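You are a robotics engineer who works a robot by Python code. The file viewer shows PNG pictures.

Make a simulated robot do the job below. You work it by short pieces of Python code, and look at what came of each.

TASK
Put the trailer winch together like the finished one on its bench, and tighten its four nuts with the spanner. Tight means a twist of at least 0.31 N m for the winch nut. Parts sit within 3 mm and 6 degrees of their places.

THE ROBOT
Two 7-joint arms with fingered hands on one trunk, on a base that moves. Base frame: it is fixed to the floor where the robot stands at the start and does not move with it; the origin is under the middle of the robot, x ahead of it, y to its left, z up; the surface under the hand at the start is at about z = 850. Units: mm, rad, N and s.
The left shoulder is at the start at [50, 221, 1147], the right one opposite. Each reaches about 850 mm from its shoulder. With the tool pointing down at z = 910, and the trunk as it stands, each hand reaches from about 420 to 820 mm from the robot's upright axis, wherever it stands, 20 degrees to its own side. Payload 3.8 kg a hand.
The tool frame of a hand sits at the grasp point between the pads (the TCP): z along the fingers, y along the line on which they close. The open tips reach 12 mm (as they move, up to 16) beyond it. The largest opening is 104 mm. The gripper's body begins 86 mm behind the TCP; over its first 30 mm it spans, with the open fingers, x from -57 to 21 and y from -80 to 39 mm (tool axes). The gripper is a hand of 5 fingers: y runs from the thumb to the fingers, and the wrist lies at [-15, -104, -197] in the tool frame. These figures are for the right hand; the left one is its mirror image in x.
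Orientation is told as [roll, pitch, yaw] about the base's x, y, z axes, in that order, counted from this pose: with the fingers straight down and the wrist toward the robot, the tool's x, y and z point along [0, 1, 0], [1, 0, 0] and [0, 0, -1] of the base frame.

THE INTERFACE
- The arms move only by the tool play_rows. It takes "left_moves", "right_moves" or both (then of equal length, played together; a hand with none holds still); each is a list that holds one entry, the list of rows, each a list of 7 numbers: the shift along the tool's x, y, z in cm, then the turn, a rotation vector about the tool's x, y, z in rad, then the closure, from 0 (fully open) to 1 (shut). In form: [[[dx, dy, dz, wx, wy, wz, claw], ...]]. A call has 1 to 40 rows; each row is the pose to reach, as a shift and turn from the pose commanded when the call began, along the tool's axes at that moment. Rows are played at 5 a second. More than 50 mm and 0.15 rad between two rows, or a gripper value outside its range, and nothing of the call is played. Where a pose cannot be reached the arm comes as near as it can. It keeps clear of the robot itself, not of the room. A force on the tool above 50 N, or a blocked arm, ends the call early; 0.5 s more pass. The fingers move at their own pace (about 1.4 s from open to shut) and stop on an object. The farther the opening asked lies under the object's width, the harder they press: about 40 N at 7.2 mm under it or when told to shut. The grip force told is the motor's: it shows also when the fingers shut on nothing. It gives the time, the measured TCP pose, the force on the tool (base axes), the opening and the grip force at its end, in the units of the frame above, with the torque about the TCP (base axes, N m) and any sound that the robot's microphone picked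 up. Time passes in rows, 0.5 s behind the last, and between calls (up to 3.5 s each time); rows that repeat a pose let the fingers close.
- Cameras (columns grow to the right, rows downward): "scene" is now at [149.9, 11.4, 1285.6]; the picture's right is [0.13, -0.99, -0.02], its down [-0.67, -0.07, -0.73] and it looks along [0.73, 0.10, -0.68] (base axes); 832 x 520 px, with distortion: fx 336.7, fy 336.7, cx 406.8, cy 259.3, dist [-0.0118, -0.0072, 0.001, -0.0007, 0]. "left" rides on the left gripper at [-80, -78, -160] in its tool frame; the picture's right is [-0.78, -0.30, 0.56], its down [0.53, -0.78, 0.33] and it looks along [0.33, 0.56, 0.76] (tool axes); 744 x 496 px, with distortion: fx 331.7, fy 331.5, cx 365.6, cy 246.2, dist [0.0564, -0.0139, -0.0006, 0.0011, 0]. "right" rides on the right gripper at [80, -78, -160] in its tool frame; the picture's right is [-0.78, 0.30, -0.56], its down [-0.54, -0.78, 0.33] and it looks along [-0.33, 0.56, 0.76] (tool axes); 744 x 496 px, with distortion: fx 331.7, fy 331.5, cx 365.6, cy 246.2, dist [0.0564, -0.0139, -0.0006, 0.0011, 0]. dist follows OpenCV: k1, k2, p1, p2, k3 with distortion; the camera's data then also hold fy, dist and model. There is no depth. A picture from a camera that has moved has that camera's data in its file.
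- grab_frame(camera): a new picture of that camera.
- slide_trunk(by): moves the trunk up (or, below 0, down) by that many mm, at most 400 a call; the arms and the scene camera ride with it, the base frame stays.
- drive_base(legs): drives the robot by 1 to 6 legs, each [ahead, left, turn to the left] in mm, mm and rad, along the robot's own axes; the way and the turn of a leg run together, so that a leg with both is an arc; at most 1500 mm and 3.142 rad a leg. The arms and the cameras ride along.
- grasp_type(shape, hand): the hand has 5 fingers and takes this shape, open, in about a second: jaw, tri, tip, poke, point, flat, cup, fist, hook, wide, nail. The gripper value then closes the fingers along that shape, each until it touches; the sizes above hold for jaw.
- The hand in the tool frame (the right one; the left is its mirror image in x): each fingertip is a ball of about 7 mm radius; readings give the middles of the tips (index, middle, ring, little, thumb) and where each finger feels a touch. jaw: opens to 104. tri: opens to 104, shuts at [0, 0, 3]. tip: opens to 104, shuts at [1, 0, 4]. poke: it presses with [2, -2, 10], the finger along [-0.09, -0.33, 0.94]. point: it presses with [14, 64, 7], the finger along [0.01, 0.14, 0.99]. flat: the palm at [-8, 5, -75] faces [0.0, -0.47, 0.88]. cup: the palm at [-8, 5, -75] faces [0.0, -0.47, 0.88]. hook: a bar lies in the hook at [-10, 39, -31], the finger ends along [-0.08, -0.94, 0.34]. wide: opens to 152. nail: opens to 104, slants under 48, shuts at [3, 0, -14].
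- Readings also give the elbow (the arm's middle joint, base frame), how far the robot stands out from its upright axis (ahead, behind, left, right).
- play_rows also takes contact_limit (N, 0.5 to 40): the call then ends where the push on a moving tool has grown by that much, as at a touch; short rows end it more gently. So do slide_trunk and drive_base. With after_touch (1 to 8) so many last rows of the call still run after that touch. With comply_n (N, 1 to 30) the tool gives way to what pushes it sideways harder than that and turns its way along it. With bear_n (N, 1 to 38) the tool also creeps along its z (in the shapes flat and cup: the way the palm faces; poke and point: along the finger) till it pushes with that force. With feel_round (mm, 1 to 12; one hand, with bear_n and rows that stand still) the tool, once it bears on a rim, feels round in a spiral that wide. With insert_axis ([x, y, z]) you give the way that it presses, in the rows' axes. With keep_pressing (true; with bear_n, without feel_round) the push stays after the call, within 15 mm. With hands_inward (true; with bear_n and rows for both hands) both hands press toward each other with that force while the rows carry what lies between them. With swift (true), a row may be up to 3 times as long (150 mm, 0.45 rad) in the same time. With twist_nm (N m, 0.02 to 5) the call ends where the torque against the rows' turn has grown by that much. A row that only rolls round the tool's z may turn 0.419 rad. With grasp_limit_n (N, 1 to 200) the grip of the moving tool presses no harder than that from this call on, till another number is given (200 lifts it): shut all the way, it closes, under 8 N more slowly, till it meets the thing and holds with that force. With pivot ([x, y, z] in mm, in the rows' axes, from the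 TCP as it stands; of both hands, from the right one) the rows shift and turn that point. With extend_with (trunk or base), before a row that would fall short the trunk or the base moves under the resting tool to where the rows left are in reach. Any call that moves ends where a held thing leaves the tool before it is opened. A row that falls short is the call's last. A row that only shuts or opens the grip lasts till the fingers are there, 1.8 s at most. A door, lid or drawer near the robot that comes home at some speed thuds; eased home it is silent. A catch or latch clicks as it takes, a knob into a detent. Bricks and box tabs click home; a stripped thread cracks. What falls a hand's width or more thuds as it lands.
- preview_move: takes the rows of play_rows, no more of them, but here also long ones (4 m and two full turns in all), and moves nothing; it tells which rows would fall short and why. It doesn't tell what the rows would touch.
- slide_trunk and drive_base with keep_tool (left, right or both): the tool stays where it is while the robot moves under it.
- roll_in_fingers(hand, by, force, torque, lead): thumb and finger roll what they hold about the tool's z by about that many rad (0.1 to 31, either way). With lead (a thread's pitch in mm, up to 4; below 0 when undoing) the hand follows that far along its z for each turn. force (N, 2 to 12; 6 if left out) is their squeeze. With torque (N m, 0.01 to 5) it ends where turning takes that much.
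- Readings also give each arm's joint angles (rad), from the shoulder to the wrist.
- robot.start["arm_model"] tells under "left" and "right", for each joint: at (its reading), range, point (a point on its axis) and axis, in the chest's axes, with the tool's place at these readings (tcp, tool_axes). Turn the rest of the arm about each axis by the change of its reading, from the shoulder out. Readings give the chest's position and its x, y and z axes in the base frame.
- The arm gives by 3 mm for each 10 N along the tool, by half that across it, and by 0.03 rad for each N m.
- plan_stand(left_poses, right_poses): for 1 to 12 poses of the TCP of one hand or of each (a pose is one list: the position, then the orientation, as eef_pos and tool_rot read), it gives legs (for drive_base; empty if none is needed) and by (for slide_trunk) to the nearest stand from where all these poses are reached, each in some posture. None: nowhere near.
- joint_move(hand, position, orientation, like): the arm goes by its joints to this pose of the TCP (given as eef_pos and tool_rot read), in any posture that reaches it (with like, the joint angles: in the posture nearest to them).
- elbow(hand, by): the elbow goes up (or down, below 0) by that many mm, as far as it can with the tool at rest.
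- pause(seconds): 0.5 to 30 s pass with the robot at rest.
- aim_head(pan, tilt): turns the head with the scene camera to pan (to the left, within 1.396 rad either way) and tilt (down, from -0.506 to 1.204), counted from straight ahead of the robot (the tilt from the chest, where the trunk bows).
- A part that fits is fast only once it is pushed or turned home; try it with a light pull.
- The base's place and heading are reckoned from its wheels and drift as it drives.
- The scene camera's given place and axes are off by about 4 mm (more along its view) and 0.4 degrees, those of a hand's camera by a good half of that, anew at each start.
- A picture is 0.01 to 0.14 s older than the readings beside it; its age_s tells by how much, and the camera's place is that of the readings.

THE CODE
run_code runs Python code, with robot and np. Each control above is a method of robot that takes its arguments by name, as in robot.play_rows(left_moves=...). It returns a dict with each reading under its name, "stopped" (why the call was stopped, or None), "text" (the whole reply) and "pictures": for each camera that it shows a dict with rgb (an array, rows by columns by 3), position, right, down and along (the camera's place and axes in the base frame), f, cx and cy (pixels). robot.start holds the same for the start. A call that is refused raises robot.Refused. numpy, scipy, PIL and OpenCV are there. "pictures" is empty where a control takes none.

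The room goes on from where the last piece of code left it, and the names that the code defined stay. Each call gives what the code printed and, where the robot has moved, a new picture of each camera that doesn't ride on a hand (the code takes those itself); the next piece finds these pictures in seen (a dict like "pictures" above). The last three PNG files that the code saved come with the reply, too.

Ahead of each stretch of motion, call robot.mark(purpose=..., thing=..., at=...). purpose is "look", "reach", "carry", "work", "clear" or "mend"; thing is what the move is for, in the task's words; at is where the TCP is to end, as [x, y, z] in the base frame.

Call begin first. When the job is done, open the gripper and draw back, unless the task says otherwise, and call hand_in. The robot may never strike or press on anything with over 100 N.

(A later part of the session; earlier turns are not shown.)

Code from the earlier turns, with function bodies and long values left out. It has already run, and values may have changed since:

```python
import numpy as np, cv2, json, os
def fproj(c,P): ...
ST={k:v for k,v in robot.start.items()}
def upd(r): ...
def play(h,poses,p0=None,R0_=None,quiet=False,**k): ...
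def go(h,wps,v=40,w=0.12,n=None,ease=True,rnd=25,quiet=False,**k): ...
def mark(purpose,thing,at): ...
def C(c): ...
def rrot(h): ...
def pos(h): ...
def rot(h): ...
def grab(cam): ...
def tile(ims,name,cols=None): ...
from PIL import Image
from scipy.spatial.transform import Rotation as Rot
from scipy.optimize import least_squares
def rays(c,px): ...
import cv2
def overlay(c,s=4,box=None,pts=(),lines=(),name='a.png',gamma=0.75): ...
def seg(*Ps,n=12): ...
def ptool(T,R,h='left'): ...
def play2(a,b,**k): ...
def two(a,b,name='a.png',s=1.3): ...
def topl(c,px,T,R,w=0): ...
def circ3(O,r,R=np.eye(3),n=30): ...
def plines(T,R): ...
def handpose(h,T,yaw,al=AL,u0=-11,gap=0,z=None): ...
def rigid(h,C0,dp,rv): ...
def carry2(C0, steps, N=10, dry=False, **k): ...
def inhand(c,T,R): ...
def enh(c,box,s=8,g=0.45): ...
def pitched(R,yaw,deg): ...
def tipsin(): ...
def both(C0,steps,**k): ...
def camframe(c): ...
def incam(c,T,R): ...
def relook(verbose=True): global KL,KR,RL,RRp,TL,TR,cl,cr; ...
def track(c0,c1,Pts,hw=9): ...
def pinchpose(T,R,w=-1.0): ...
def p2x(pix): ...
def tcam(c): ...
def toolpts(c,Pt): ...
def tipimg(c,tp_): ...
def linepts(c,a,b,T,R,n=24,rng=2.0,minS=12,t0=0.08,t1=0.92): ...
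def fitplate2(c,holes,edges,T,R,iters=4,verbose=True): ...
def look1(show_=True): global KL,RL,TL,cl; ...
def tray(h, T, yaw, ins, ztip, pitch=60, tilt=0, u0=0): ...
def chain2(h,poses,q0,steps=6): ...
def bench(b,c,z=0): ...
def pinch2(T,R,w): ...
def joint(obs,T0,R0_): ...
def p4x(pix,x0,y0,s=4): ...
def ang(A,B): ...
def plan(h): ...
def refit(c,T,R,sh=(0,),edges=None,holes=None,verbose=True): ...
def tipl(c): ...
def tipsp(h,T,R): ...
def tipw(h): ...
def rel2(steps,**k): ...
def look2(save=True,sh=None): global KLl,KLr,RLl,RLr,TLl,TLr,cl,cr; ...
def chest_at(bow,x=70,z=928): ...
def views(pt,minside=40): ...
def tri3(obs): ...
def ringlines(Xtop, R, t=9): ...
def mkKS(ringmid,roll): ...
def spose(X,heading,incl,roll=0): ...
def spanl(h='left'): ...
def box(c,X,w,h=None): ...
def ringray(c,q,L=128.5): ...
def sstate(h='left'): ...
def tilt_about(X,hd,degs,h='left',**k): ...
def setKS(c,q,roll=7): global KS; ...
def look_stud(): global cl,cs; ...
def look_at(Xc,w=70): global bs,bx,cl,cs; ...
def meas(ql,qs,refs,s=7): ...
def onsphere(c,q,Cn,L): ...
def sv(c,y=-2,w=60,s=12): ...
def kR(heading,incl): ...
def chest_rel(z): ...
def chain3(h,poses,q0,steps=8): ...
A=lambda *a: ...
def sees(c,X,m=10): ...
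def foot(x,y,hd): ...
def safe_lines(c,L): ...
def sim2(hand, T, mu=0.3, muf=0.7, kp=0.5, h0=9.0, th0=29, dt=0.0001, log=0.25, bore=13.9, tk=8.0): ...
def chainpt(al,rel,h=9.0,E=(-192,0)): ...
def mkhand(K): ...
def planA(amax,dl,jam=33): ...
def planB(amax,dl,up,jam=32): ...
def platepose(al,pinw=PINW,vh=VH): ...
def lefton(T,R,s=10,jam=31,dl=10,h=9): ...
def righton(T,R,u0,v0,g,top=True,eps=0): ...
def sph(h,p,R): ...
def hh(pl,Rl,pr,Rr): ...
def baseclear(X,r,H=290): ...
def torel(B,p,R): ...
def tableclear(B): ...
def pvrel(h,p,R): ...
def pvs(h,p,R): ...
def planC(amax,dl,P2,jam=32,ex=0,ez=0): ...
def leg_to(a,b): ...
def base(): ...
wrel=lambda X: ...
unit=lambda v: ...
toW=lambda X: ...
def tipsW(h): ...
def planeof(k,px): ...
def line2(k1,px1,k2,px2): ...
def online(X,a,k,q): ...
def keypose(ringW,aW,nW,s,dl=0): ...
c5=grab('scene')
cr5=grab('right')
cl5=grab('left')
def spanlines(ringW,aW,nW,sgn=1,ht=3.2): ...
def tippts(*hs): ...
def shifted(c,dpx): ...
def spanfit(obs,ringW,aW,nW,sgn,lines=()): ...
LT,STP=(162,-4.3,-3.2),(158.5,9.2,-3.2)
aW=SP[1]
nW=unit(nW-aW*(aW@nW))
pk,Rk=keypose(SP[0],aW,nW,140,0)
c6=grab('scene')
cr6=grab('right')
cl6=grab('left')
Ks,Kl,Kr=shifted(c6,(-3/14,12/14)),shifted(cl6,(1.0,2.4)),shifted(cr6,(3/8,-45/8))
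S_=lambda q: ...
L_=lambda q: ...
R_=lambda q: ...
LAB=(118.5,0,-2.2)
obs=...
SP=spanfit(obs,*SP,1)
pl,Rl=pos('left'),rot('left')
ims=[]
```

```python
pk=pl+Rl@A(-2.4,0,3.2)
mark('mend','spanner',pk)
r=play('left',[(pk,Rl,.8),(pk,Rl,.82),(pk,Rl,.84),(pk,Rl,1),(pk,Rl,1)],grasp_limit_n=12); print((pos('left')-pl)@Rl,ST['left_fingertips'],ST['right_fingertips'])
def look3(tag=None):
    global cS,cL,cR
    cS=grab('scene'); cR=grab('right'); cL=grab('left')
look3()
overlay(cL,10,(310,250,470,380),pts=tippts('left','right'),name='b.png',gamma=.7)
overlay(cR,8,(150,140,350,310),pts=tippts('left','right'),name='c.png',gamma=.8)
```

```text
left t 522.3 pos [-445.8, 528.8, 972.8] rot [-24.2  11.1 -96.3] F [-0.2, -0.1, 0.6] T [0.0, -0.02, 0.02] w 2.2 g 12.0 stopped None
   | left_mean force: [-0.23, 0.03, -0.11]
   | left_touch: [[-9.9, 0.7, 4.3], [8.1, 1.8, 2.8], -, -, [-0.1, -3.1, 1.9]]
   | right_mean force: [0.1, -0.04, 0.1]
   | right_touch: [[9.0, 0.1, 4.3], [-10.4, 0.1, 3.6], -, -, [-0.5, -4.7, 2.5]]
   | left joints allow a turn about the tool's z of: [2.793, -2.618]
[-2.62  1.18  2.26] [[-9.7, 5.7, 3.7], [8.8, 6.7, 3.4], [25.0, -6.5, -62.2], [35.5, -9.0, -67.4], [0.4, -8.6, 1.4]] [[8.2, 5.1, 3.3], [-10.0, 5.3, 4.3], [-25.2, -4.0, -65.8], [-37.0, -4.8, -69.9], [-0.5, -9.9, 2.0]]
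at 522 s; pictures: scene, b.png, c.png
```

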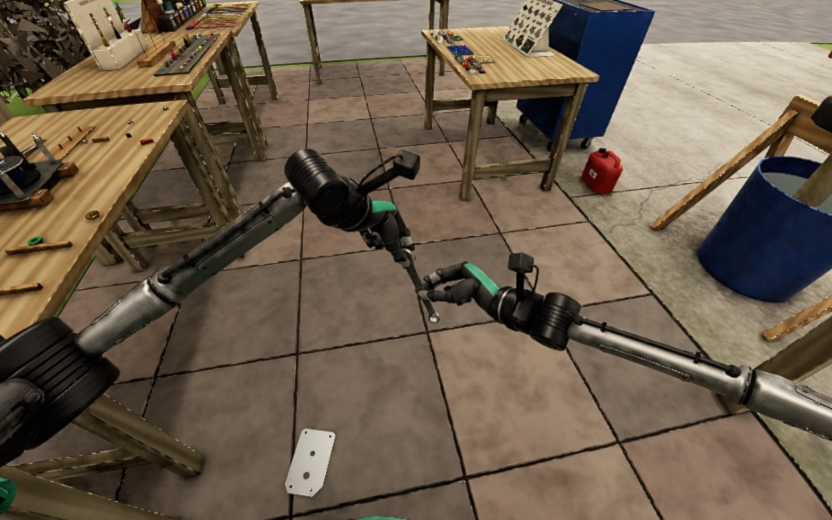

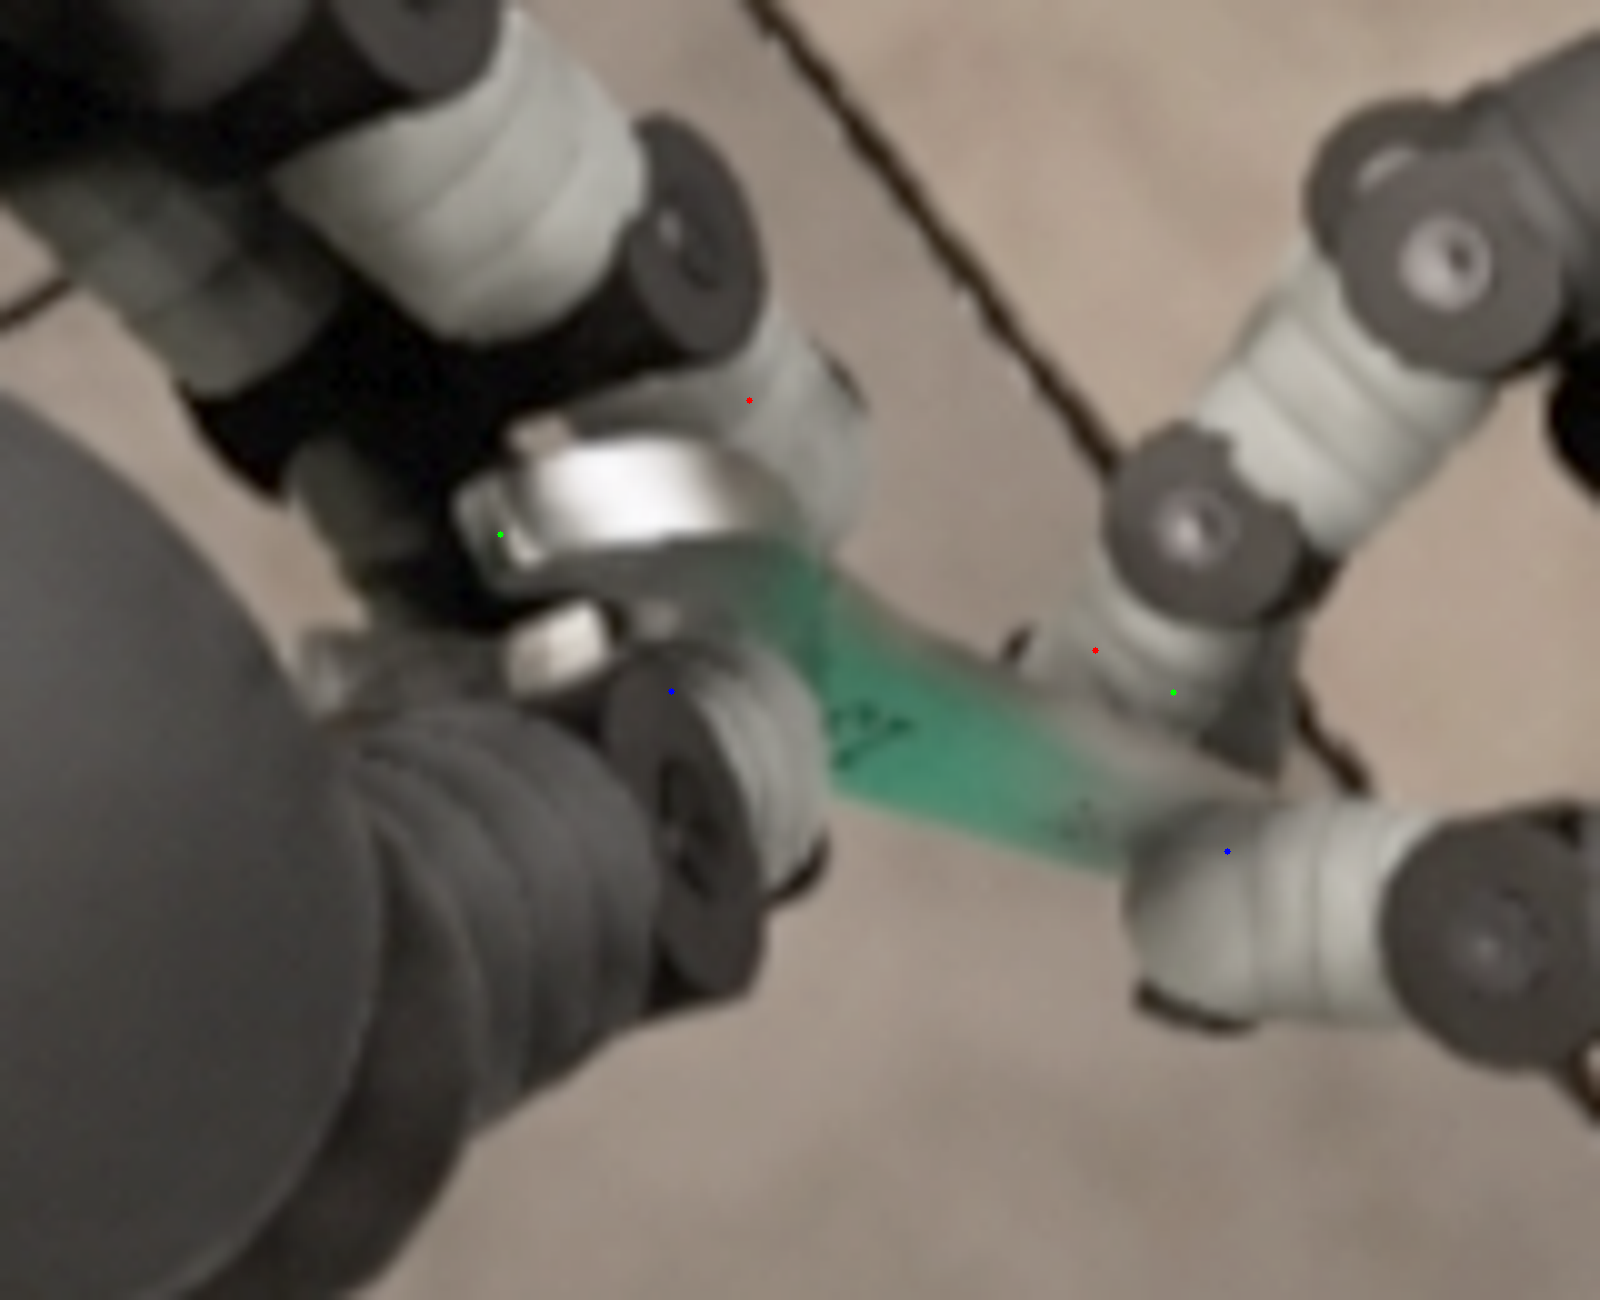

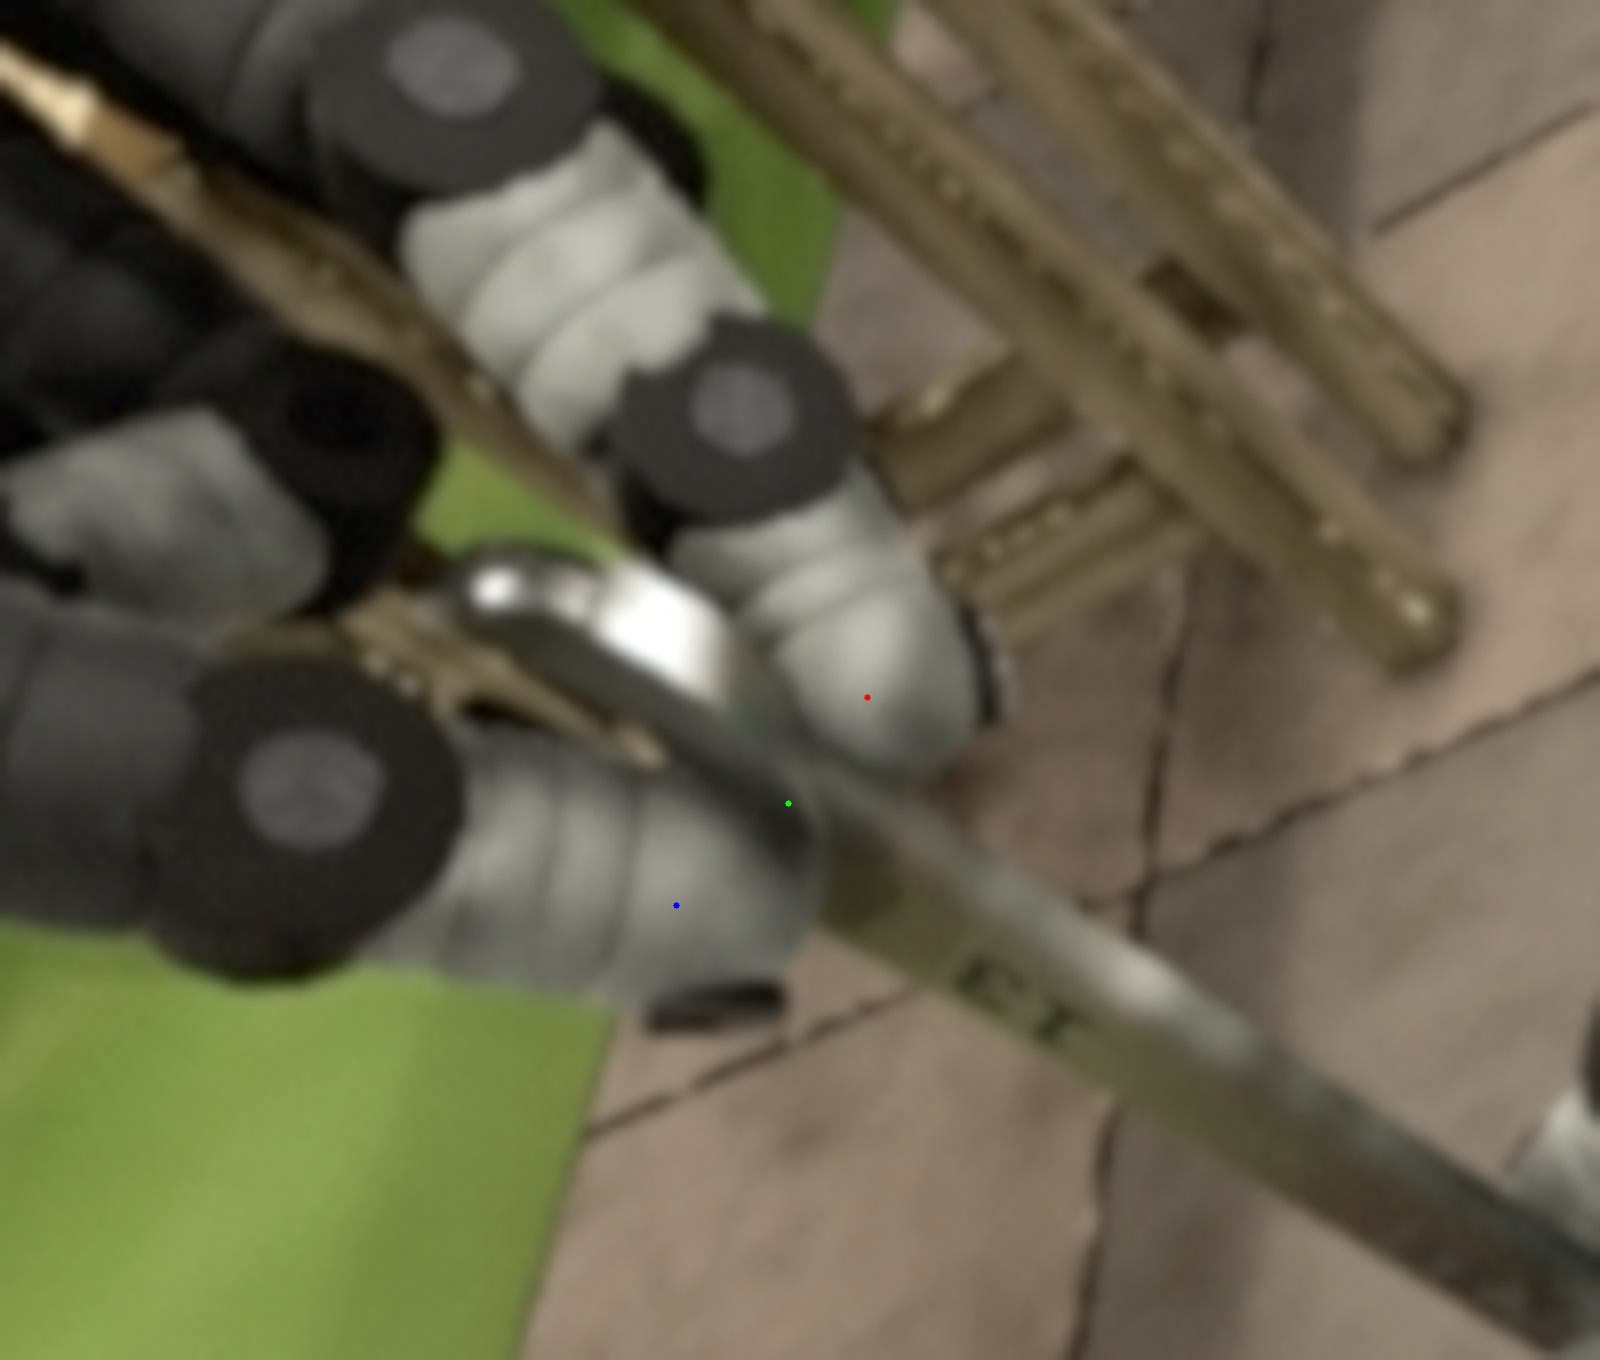

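```python
def fz(h,key='mean force'): return np.array(ST.get(h+'_'+key))@rrot(h)
cL0,cR0=cL,cR
mark('mend','spanner',pos('left')-rot('left')[:,2]*5)
pl,Rl=pos('left'),rot('left'); pr,Rr=pos('right'),rot('right')
r=play2([(pl,Rl,1)]*2,[(pr,Rr,1)]*2,grasp_limit_n=18); f0=fz('left'); print('f0',f0)
pl,Rl=pos('left'),rot('left')
r=play('left',[(pl-Rl[:,2]*d,Rl,1) for d in(1.5,3,4.5,6,7)],contact_limit=7.5)
print('moved',(pos('left')-pl)@Rl,fz('left','wrist_force'))
look3(); cL1,cR1=cL,cR
for i in range(3):
    r=upd(robot.pause(seconds=1.0)); print(fz('left').round(2),fz('right').round(2),ST['left_fingertips'][:2],ST['left_fingertips'][4],ST['left_touch'],ST['right_touch'])
look3(); cL2,cR2=cL,cR
pl2=pos('left'); fl=fz('left')[2]-f0[2]
r=play('left',[(pl2+Rl[:,2]*min(5,max(0,fl)*0.6),Rl,1)]*2); print(fz('left'))
tile([Image.fromarray(overlay(k,6,(330,260,450,350),name=None)) for k in(cL0,cL1,cL2)]+[Image.fromarray(overlay(k,3,(170,170,410,350),name=None)) for k in(cR0,cR1,cR2)],'a.png',cols=3)
```

```text
left t 522.9 pos [-445.8, 528.7, 972.8] rot [-24.2  11.1 -96.3] F [0.1, -0.2, 1.0] T [-0.01, -0.01, 0.0] w 1.3 g 17.5 stopped None
   | left_mean force: [-0.13, -0.13, -0.03]
   | left_touch: [[-10.1, 0.6, 3.7], [10.5, 1.1, 3.0], -, -, [-0.6, -4.6, 3.2]]
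   | right_mean force: [0.2, 0.14, 0.11]
   | right_touch: [[6.8, 0.2, 4.1], [-8.3, 0.7, 3.9], -, -, [-0.4, -4.3, 3.0]]
   | left joints allow a turn about the tool's z of: [2.793, -2.618]
   | right joints allow a turn about the tool's z of: [2.618, -1.745]
right t 522.9 pos [-478.8, 544.5, 905.5] rot [ 67.8   8.  -99.1] F [0.0, 0.1, -0.4] T [0.01, 0.01, -0.03] w 0.0 g 17.8 stopped None
   | left_mean force: [-0.13, -0.13, -0.03]
   | left_touch: [[-10.1, 0.6, 3.7], [10.5, 1.1, 3.0], -, -, [-0.6, -4.6, 3.2]]
   | right_mean force: [0.2, 0.14, 0.11]
   | right_touch: [[6.8, 0.2, 4.1], [-8.3, 0.7, 3.9], -, -, [-0.4, -4.3, 3.0]]
   | left joints allow a turn about the tool's z of: [2.793, -2.618]
   | right joints allow a turn about the tool's z of: [2.618, -1.745]
f0 [-0.1   0.15  0.05]
left t 524.3 pos [-444.8, 528.0, 976.1] rot [-24.1  11.1 -96.3] F [-1.6, 0.3, -4.6] T [-0.03, 0.0, 0.02] w 0.9 g 17.8 stopped None
   | left_touch: [[-10.1, 1.0, 4.2], [9.4, 1.6, 3.5], -, -, [-0.2, -4.7, 2.9]]
   | right_touch: [[10.2, -0.3, 3.8], [-12.8, -0.9, 3.0], -, -, [1.6, -4.6, 2.9]]
   | left joints allow a turn about the tool's z of: [2.793, -2.618]
moved [-0.4  -0.06 -3.5 ] [0.37 0.76 4.81]
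[0.03 0.8  5.31] [ 4.64 -0.48  0.41] [[-9.0, 5.3, 4.0], [9.5, 6.4, 3.3]] [0.2, -9.3, 3.7] [[-9.4, 1.3, 3.9], [9.9, 1.1, 4.6], None, None, [0.0, -4.5, 2.4]] [[6.9, -0.3, 4.4], [-9.5, -0.9, 4.3], None, None, [1.8, -4.9, 3.0]]
[-0.18 -0.17  4.31] [3.39 0.01 0.25] [[-9.0, 5.3, 4.0], [9.5, 6.4, 3.3]] [0.2, -9.3, 3.7] [[-8.3, 0.6, 3.7], [10.1, 1.3, 4.2], None, None, [0.1, -3.7, 2.6]] [[7.6, 0.0, 4.7], [-7.0, 0.7, 3.9], None, None, [0.9, -4.1, 3.7]]
[ 0.21 -0.07  4.16] [3.28 0.17 0.15] [[-9.0, 5.3, 4.0], [6.0, 6.0, 4.3]] [-1.2, -10.4, 2.7] [[-9.4, 0.4, 3.6], [6.7, 0.6, 4.0], None, None, [-1.1, -5.1, 2.9]] [[8.6, -0.3, 3.6], [-6.9, 1.0, 4.0], None, None, [0.9, -3.7, 3.1]]
left t 528.2 pos [-444.6, 528.8, 975.1] rot [-24.2  11.1 -96.4] F [-0.7, 1.2, -2.1] T [0.0, 0.01, 0.01] w 0.0 g 18.3 stopped None
   | left_touch: [[-6.4, 1.7, 4.3], [7.8, 0.6, 3.8], -, -, [-0.3, -3.5, 3.3]]
   | right_touch: [[10.4, 0.0, 4.2], [-7.2, 0.0, 3.6], -, -, [1.0, -3.8, 2.9]]
   | left joints allow a turn about the tool's z of: [2.793, -2.618]
[ 0.21 -0.07  4.16]
at 528 s; pictures: scene, a.png
```

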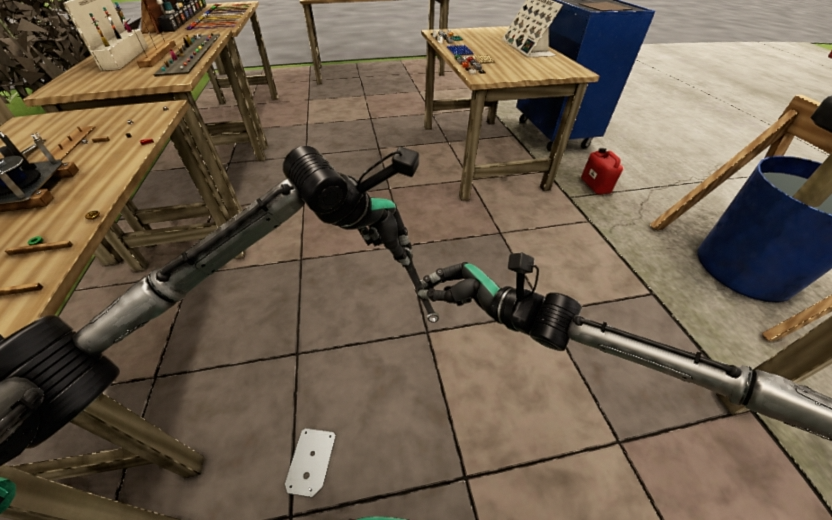

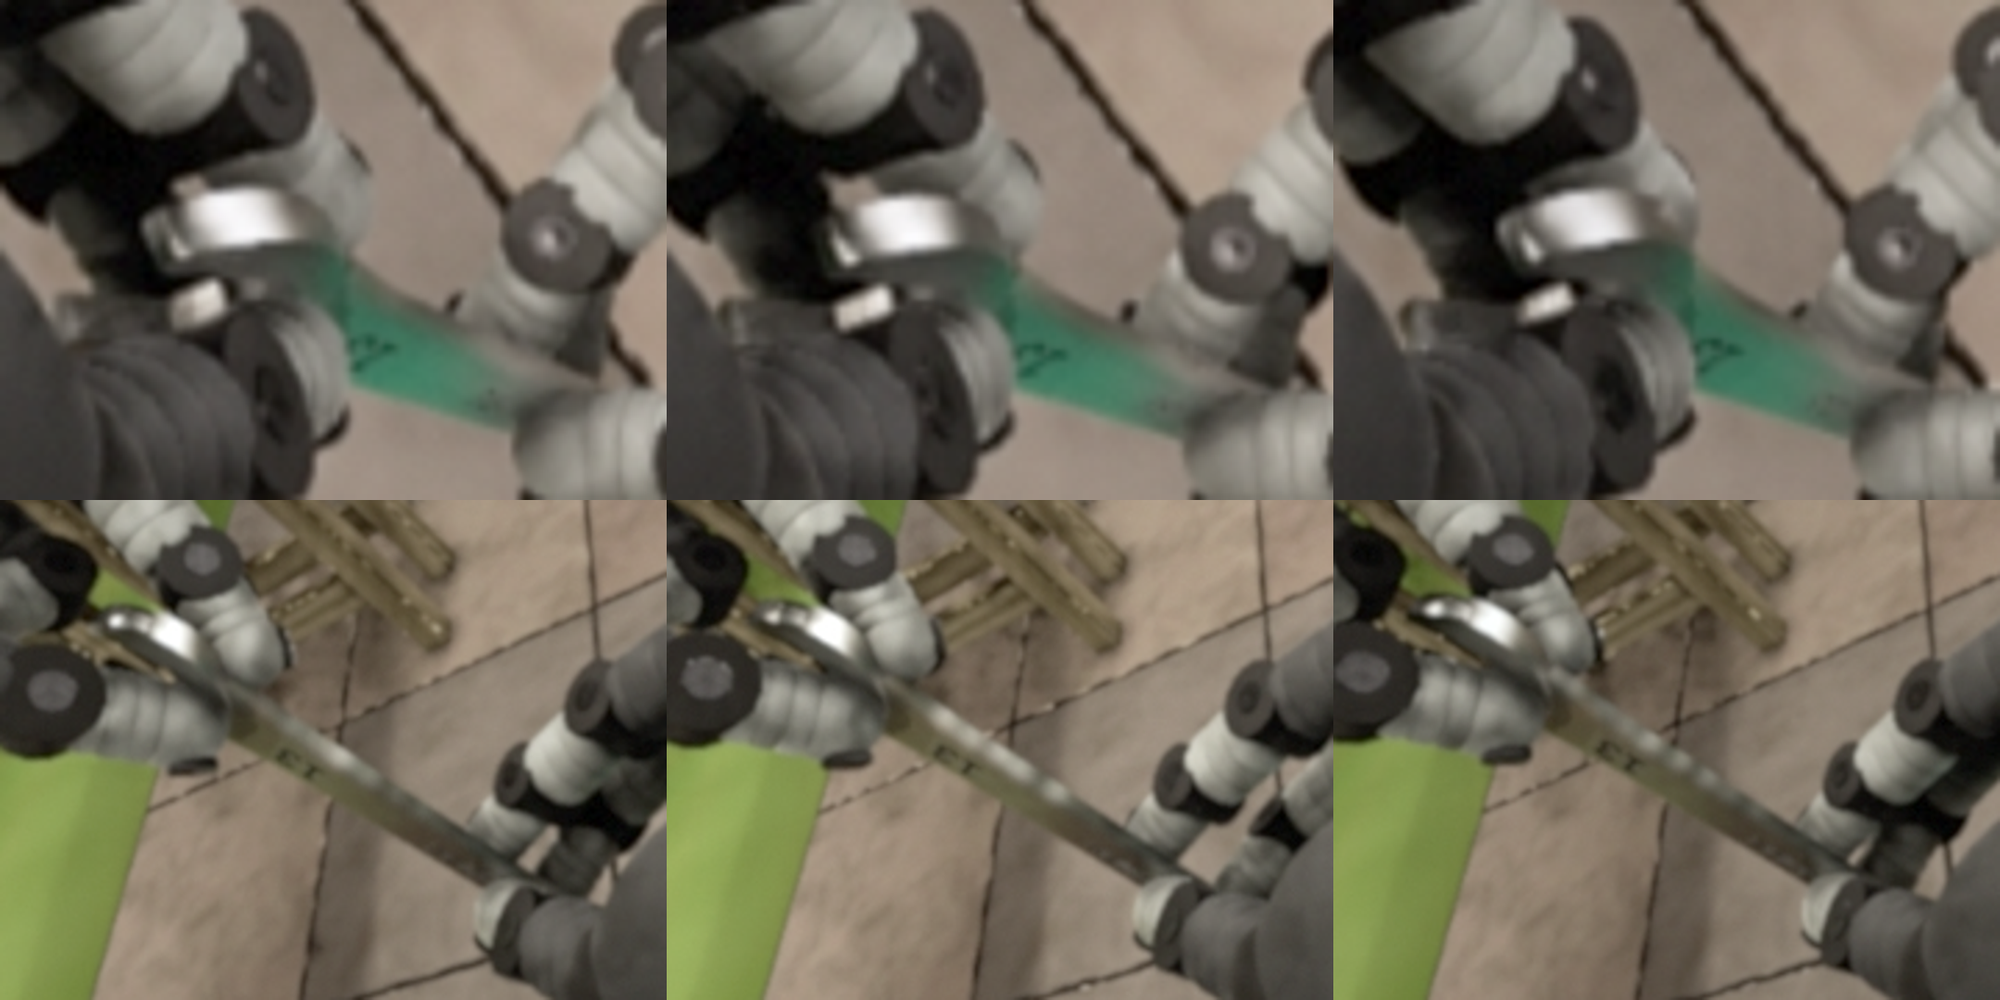

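```python
def tt(h): 
    t=ST[h+'_touch']; f=ST[h+'_fingertips']
    return ' '.join(str(t[i]) for i in(0,1,4))
pl,Rl=pos('left'),rot('left'); pr,Rr=pos('right'),rot('right')
r=upd(robot.play_rows(left_moves=[[[0,0,0,0,0,0,1]]*2],right_moves=[[[0,0,0,0,0,0,1]]*2],grasp_limit_n=10)); print(r['time'],fz('left'),tt('left'),'|',tt('right'),ST['left_gripper_width'])
look3(); cL0,cR0=cL,cR
r=upd(robot.play_rows(left_moves=[[[0,0,-d/10,0,0,0,1] for d in(2,4,6,8,8,8)]])); print(r['time'],fz('left'),tt('left'),'|',tt('right'),(pos('left')-pl)@Rl)
look3(); cL1,cR1=cL,cR
for i in range(3):
    r=upd(robot.pause(seconds=1.0)); print(fz('left').round(2),tt('left'),'|',tt('right'))
look3(); cL2,cR2=cL,cR
fl=fz('left')[2]
r=upd(robot.play_rows(left_moves=[[[0,0,d*min(7,max(0,fl)*0.85)/10,0,0,0,1] for d in(.5,1,1,1)]])); print(r['time'],fz('left'),tt('left'),'|',tt('right'))
tile([Image.fromarray(overlay(k,6,(330,260,450,350),name=None)) for k in(cL0,cL1,cL2)]+[Image.fromarray(overlay(k,3,(170,170,410,350),name=None)) for k in(cR0,cR1,cR2)],'a.png',cols=3)
```

```text
529.1 [-0.    0.02  2.41] [-8.4, 0.9, 3.2] [9.0, 2.8, 4.2] [-0.5, -4.0, 3.5] | [9.3, 0.2, 4.8] [-8.8, 0.0, 3.4] [-0.1, -4.1, 2.7] 0.0
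530.8 [0.01 0.4  2.61] [-9.5, -1.1, 4.1] [8.3, -0.8, 2.5] [-0.4, -5.4, -2.0] | [9.1, -0.5, 4.2] [-9.6, 0.5, 4.0] [-1.6, -4.2, 3.4] [-0.06 -0.01 -7.35]
[0.17 0.76 0.46] [-9.3, 0.4, 5.0] [8.0, -1.5, 3.1] [-1.0, -5.9, -1.8] | [8.9, 0.0, 3.2] [-9.3, 0.1, 4.3] [-1.2, -4.7, 2.8]
[-0.32  0.43 -0.24] [-9.9, -0.8, 4.6] [7.9, -0.8, 2.9] [-1.1, -6.6, -2.1] | [9.1, -0.3, 4.1] [-9.2, 0.3, 3.5] [-0.5, -3.8, 2.1]
[-0.2   0.46 -0.29] [-7.7, -1.6, 4.3] [7.8, -1.3, 3.4] [-1.2, -6.8, -2.3] | [8.5, -0.2, 3.7] [-9.1, -0.2, 3.6] [-0.7, -4.8, 3.5]
534.6 [ 0.28  1.07 -0.84] [-8.0, -1.0, 4.1] [7.8, -0.8, 2.9] [-0.1, -5.8, -0.7] | [8.4, -0.1, 4.3] [-8.8, 0.0, 4.6] [-1.0, -5.3, 3.3]
at 535 s; pictures: scene, a.png
```

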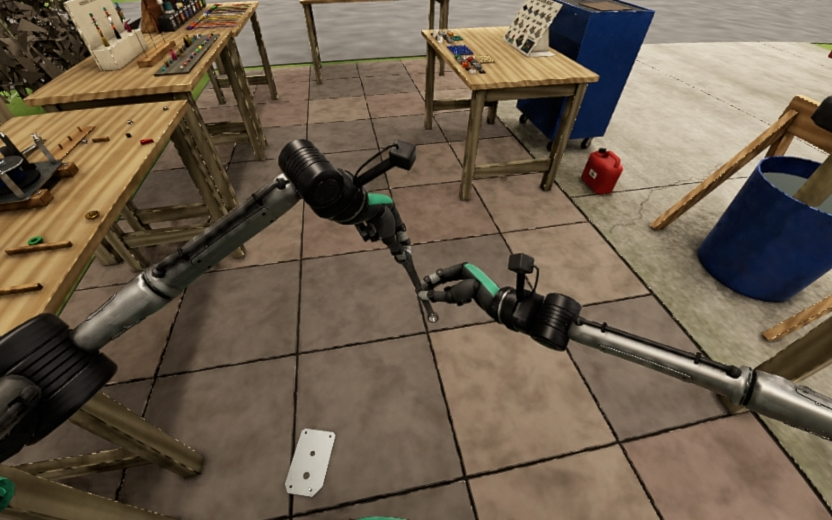

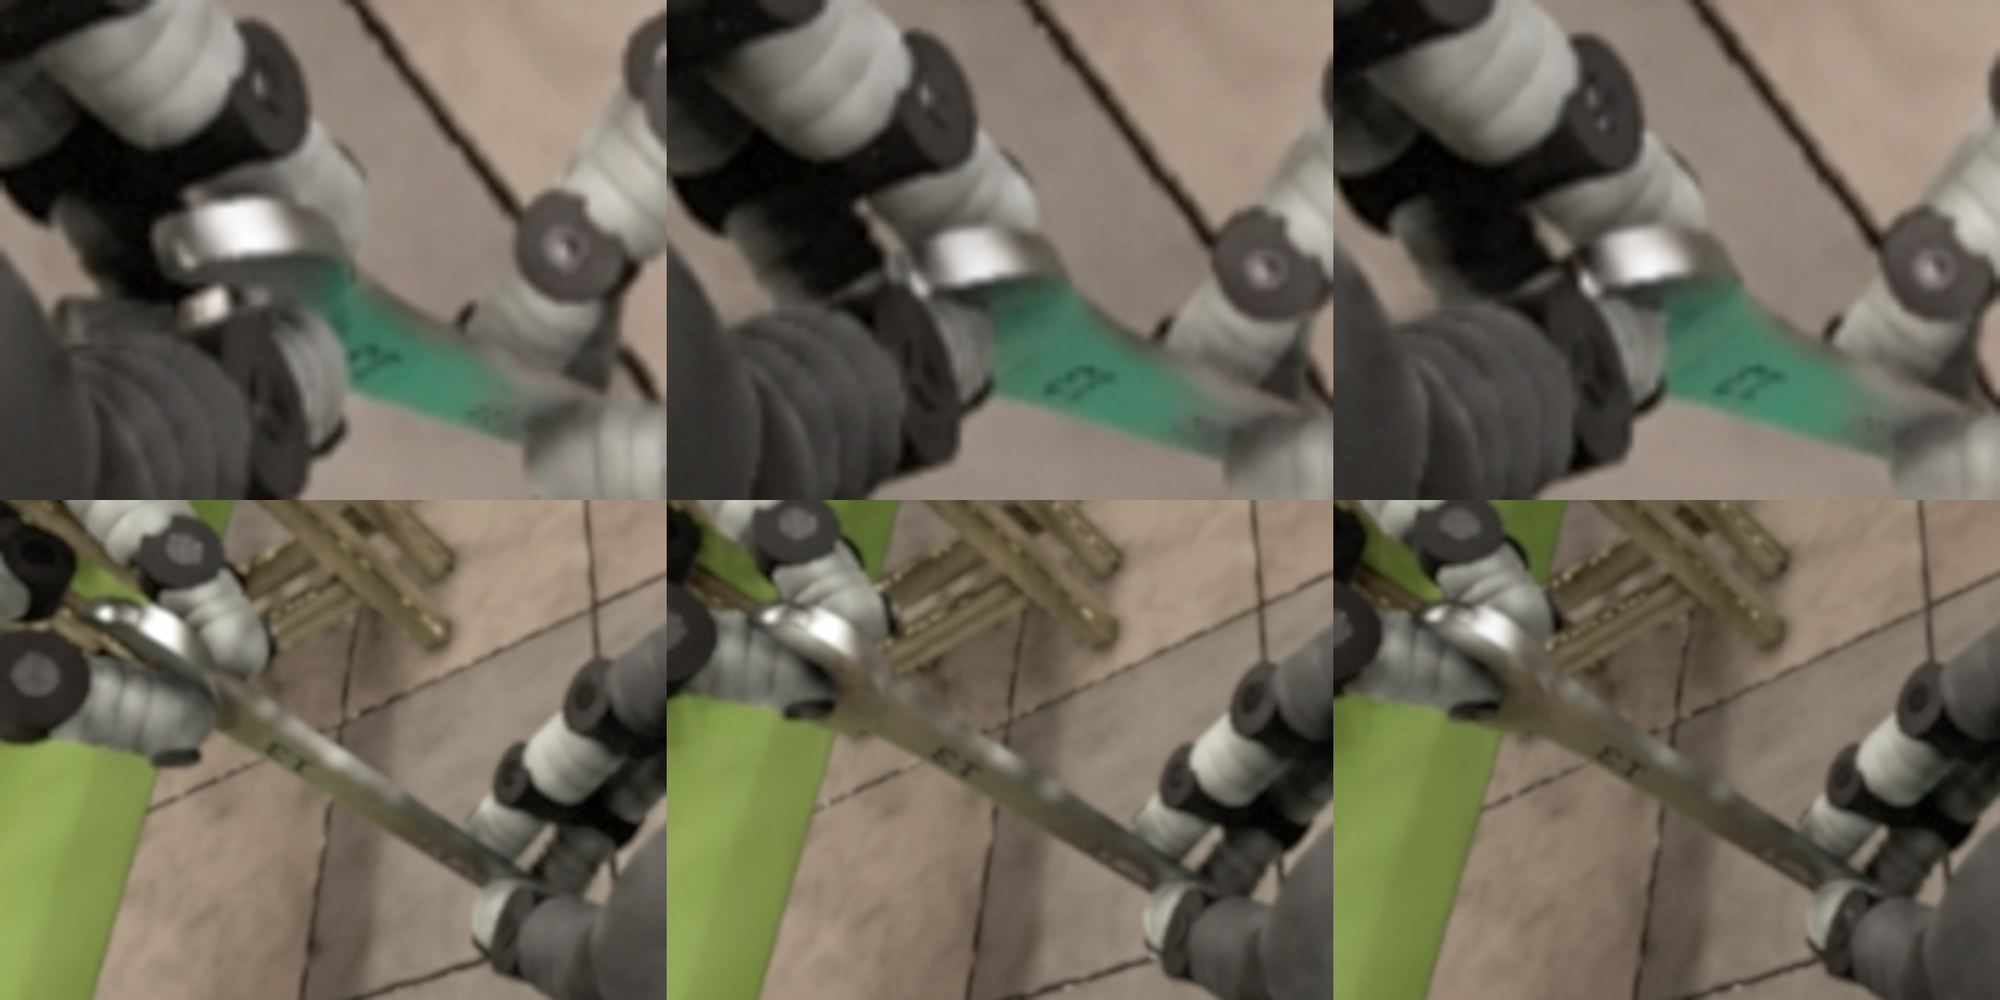

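```python
mark('mend','spanner',pos('left')+rot('left')[:,2]*14)
pl,Rl=pos('left'),rot('left'); look3(); cR0=cR
for i in range(4):
    r=upd(robot.play_rows(left_moves=[[[0,0,d/10,0,0,0,1] for d in(2,4,4,4)]])); print(r['time'],fz('left').round(1),fz('right').round(1),tt('left'),'|',tt('right'),((pos('left')-pl)@Rl).round(1))
    if abs(fz('right')[0])>12.5: break
look3(); cR1=cR
r=upd(robot.pause(seconds=1.5)); print(fz('left').round(1),fz('right').round(1))
r=upd(robot.pause(seconds=1.5)); print(fz('left').round(1),fz('right').round(1))
look3(); cR2=cR
fl=abs(fz('right')[0])
r=upd(robot.play_rows(left_moves=[[[0,0,-d*fl*0.9/10,0,0,0,1] for d in(.5,1,1,1)]])); print(r['time'],fz('left'),tt('left'),'|',tt('right'))
tile([Image.fromarray(overlay(k,3,(170,170,470,390),name=None)) for k in(cR0,cR1,cR2)],'a.png',cols=2)
```

```text
535.5 [-0.2  0.9 -3.7] [-0.3 -1.2 -1.1] [-7.1, -0.6, 4.3] [9.2, -0.7, 3.6] [-0.4, -4.0, 0.9] | [8.8, 0.3, 4.5] [-9.1, 0.1, 3.8] [-1.0, -3.7, 4.0] [-1.1  0.8  0.3]
536.4 [ 0.   0.8 -6.2] [-1.2 -1.1 -2.3] [-8.2, -0.4, 4.3] [9.0, -1.2, 3.0] [0.1, -4.0, 0.5] | [8.5, -0.4, 3.6] [-9.7, -0.3, 2.7] [-3.3, -4.6, 4.0] [-0.3  0.4  2.7]
537.3 [-0.1  0.6 -7.3] [-3.1 -1.1 -2. ] [-7.7, 0.7, 4.5] [9.8, -0.9, 3.4] [1.2, -4.9, 1.2] | [8.2, 0.8, 4.0] [-9.1, -1.4, 3.1] [-1.7, -4.8, 3.3] [-1.7  0.6  6.8]
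538.2 [-0.2  0.3 -5.6] [-1.8 -1.4 -1.8] [-8.2, 0.3, 3.9] [9.1, -1.1, 2.5] [0.7, -4.8, 2.4] | [8.1, -1.1, 3.8] [-7.5, -1.2, 3.3] [0.6, -5.3, 4.2] [-0.3  0.  11.2]
[-0.2  0.5 -6.5] [-1.6 -1.2 -2.1]
[-0.2  0.6 -6.3] [-1.6 -1.4 -2. ]
542.2 [-0.49  0.56 -5.25] [-8.1, -0.4, 4.6] [9.0, -0.2, 2.3] [1.3, -5.1, 0.7] | [8.9, 0.5, 4.5] [-9.0, 0.1, 3.1] [-0.6, -4.7, 3.3]
at 542 s; pictures: scene, a.png
```

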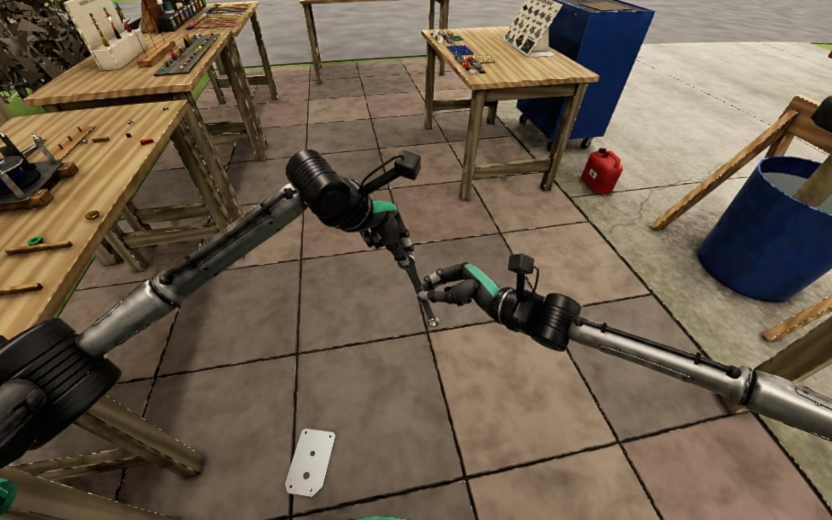

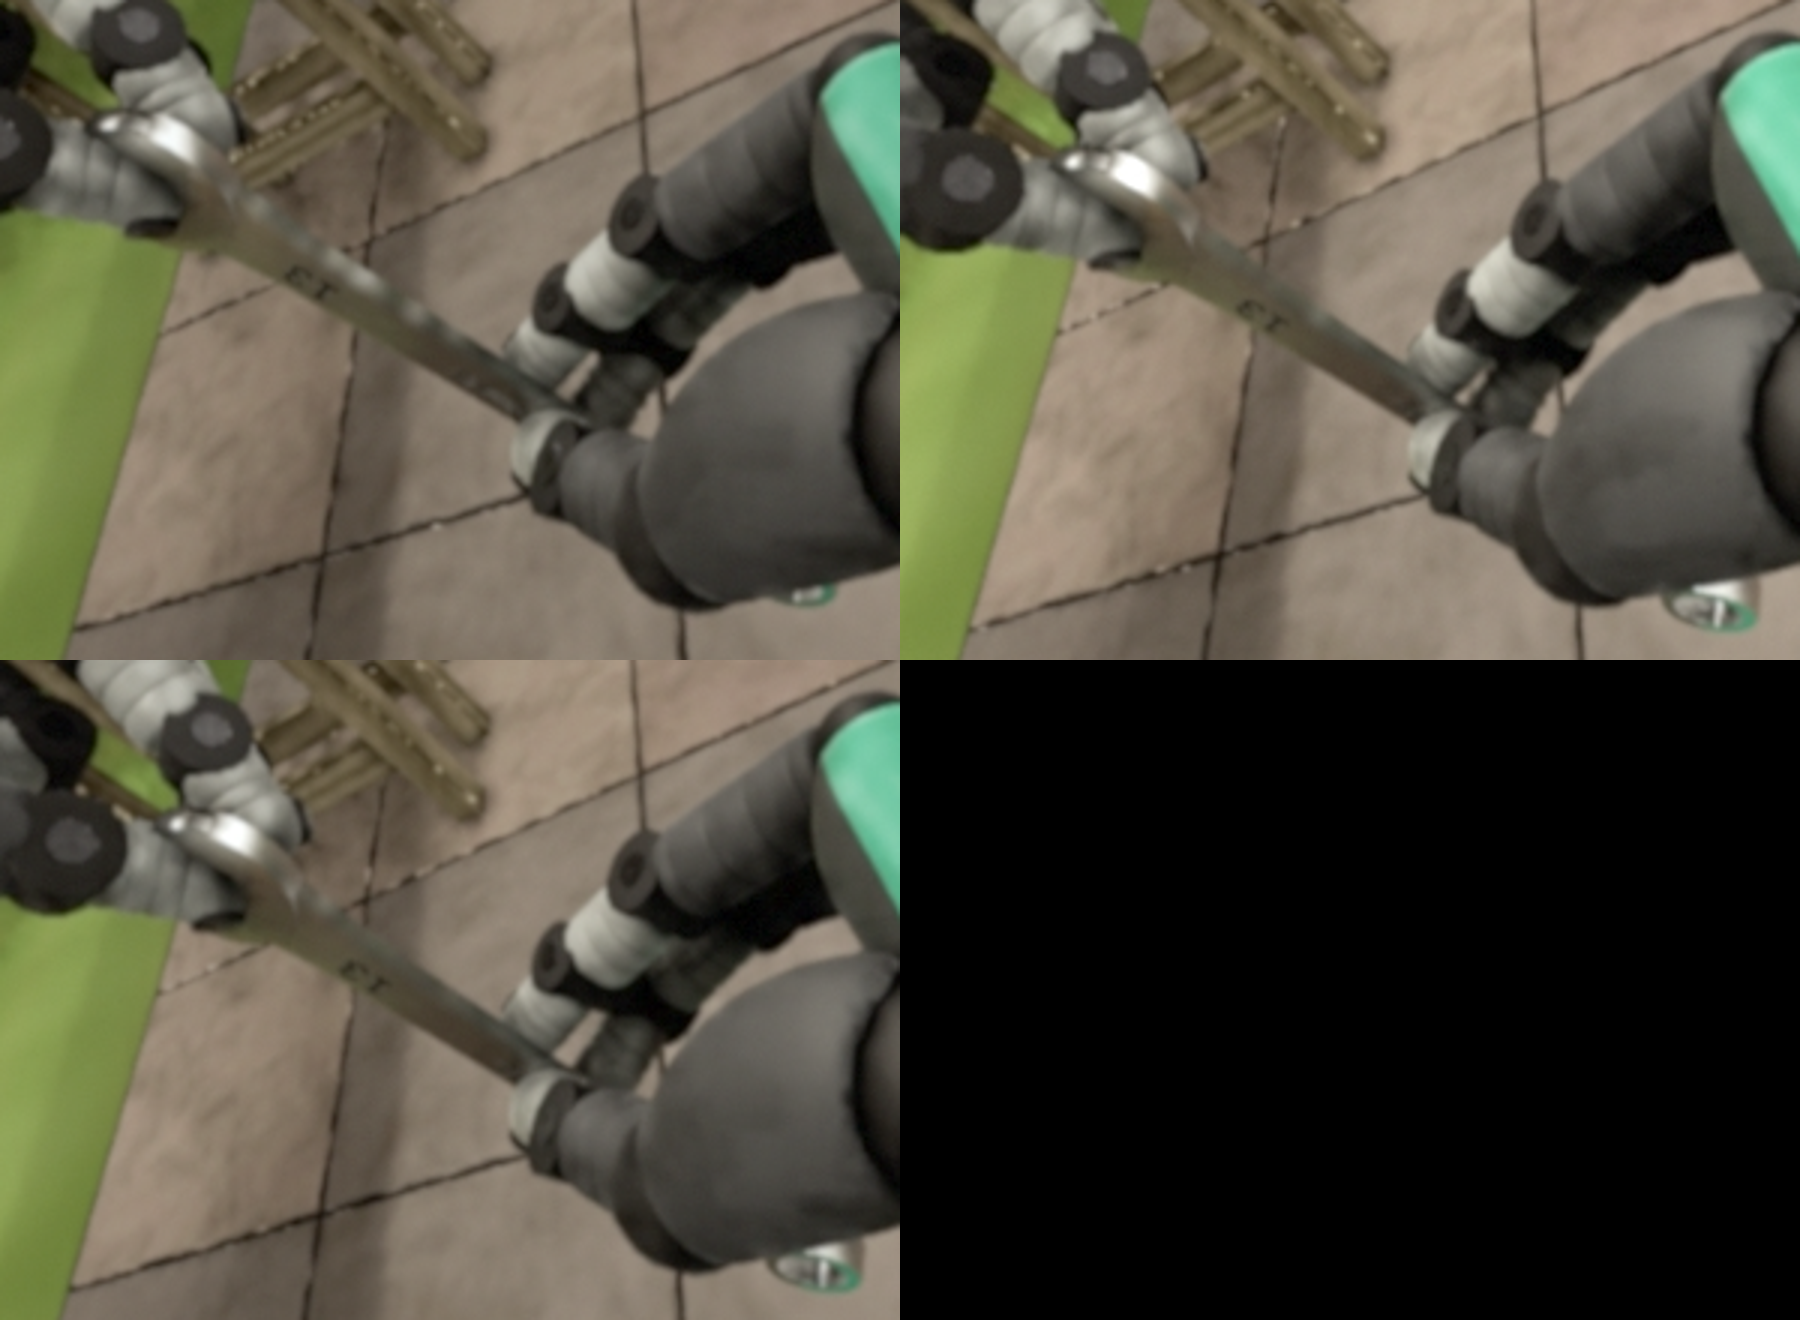

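```python
pl,Rl=pos('left'),rot('left')
pk=pl+Rl@A(0,-1.0,13)
mark('mend','spanner',pk)
r=play('left',[(pl,Rl,.86),(pl,Rl,.8),(pl*.6+pk*.4,Rl,.8),(pl*.15+pk*.85,Rl,.8),(pk,Rl,.8),(pk,Rl,.8)]); print((pos('left')-pl)@Rl,ST['left_fingertips'],fz('left'),ST['right_wrist_force'])
look3()
overlay(cS,14,(375,225,455,335),pts=tippts('left','right'),name='a.png',gamma=.6)
overlay(cL,10,(300,240,470,380),pts=tippts('left','right'),name='b.png',gamma=.7)
overlay(cR,8,(180,160,390,340),pts=tippts('left','right'),name='c.png',gamma=.8)
```

```text
left t 545.0 pos [-451.5, 533.5, 959.8] rot [-24.1  11.2 -95.9] F [0.6, 0.4, 0.1] T [0.0, 0.0, -0.02] w 20.5 g 0.1 stopped None
   | right_touch: [[9.8, 0.7, 4.3], [-8.9, -1.5, 3.2], -, -, [1.4, -3.9, 3.6]]
   | left joints allow a turn about the tool's z of: [2.793, -2.443]
[ 0.51 -0.94 14.27] [[-7.5, 17.2, 3.7], [9.1, 17.8, 5.1], [24.9, -7.1, -54.9], [35.0, -8.0, -62.1], [-0.4, -18.5, 3.0]] [-0.48  0.55 -5.25] [0.3, -0.5, 0.1]
at 545 s; pictures: scene, a.png, b.png, c.png
```

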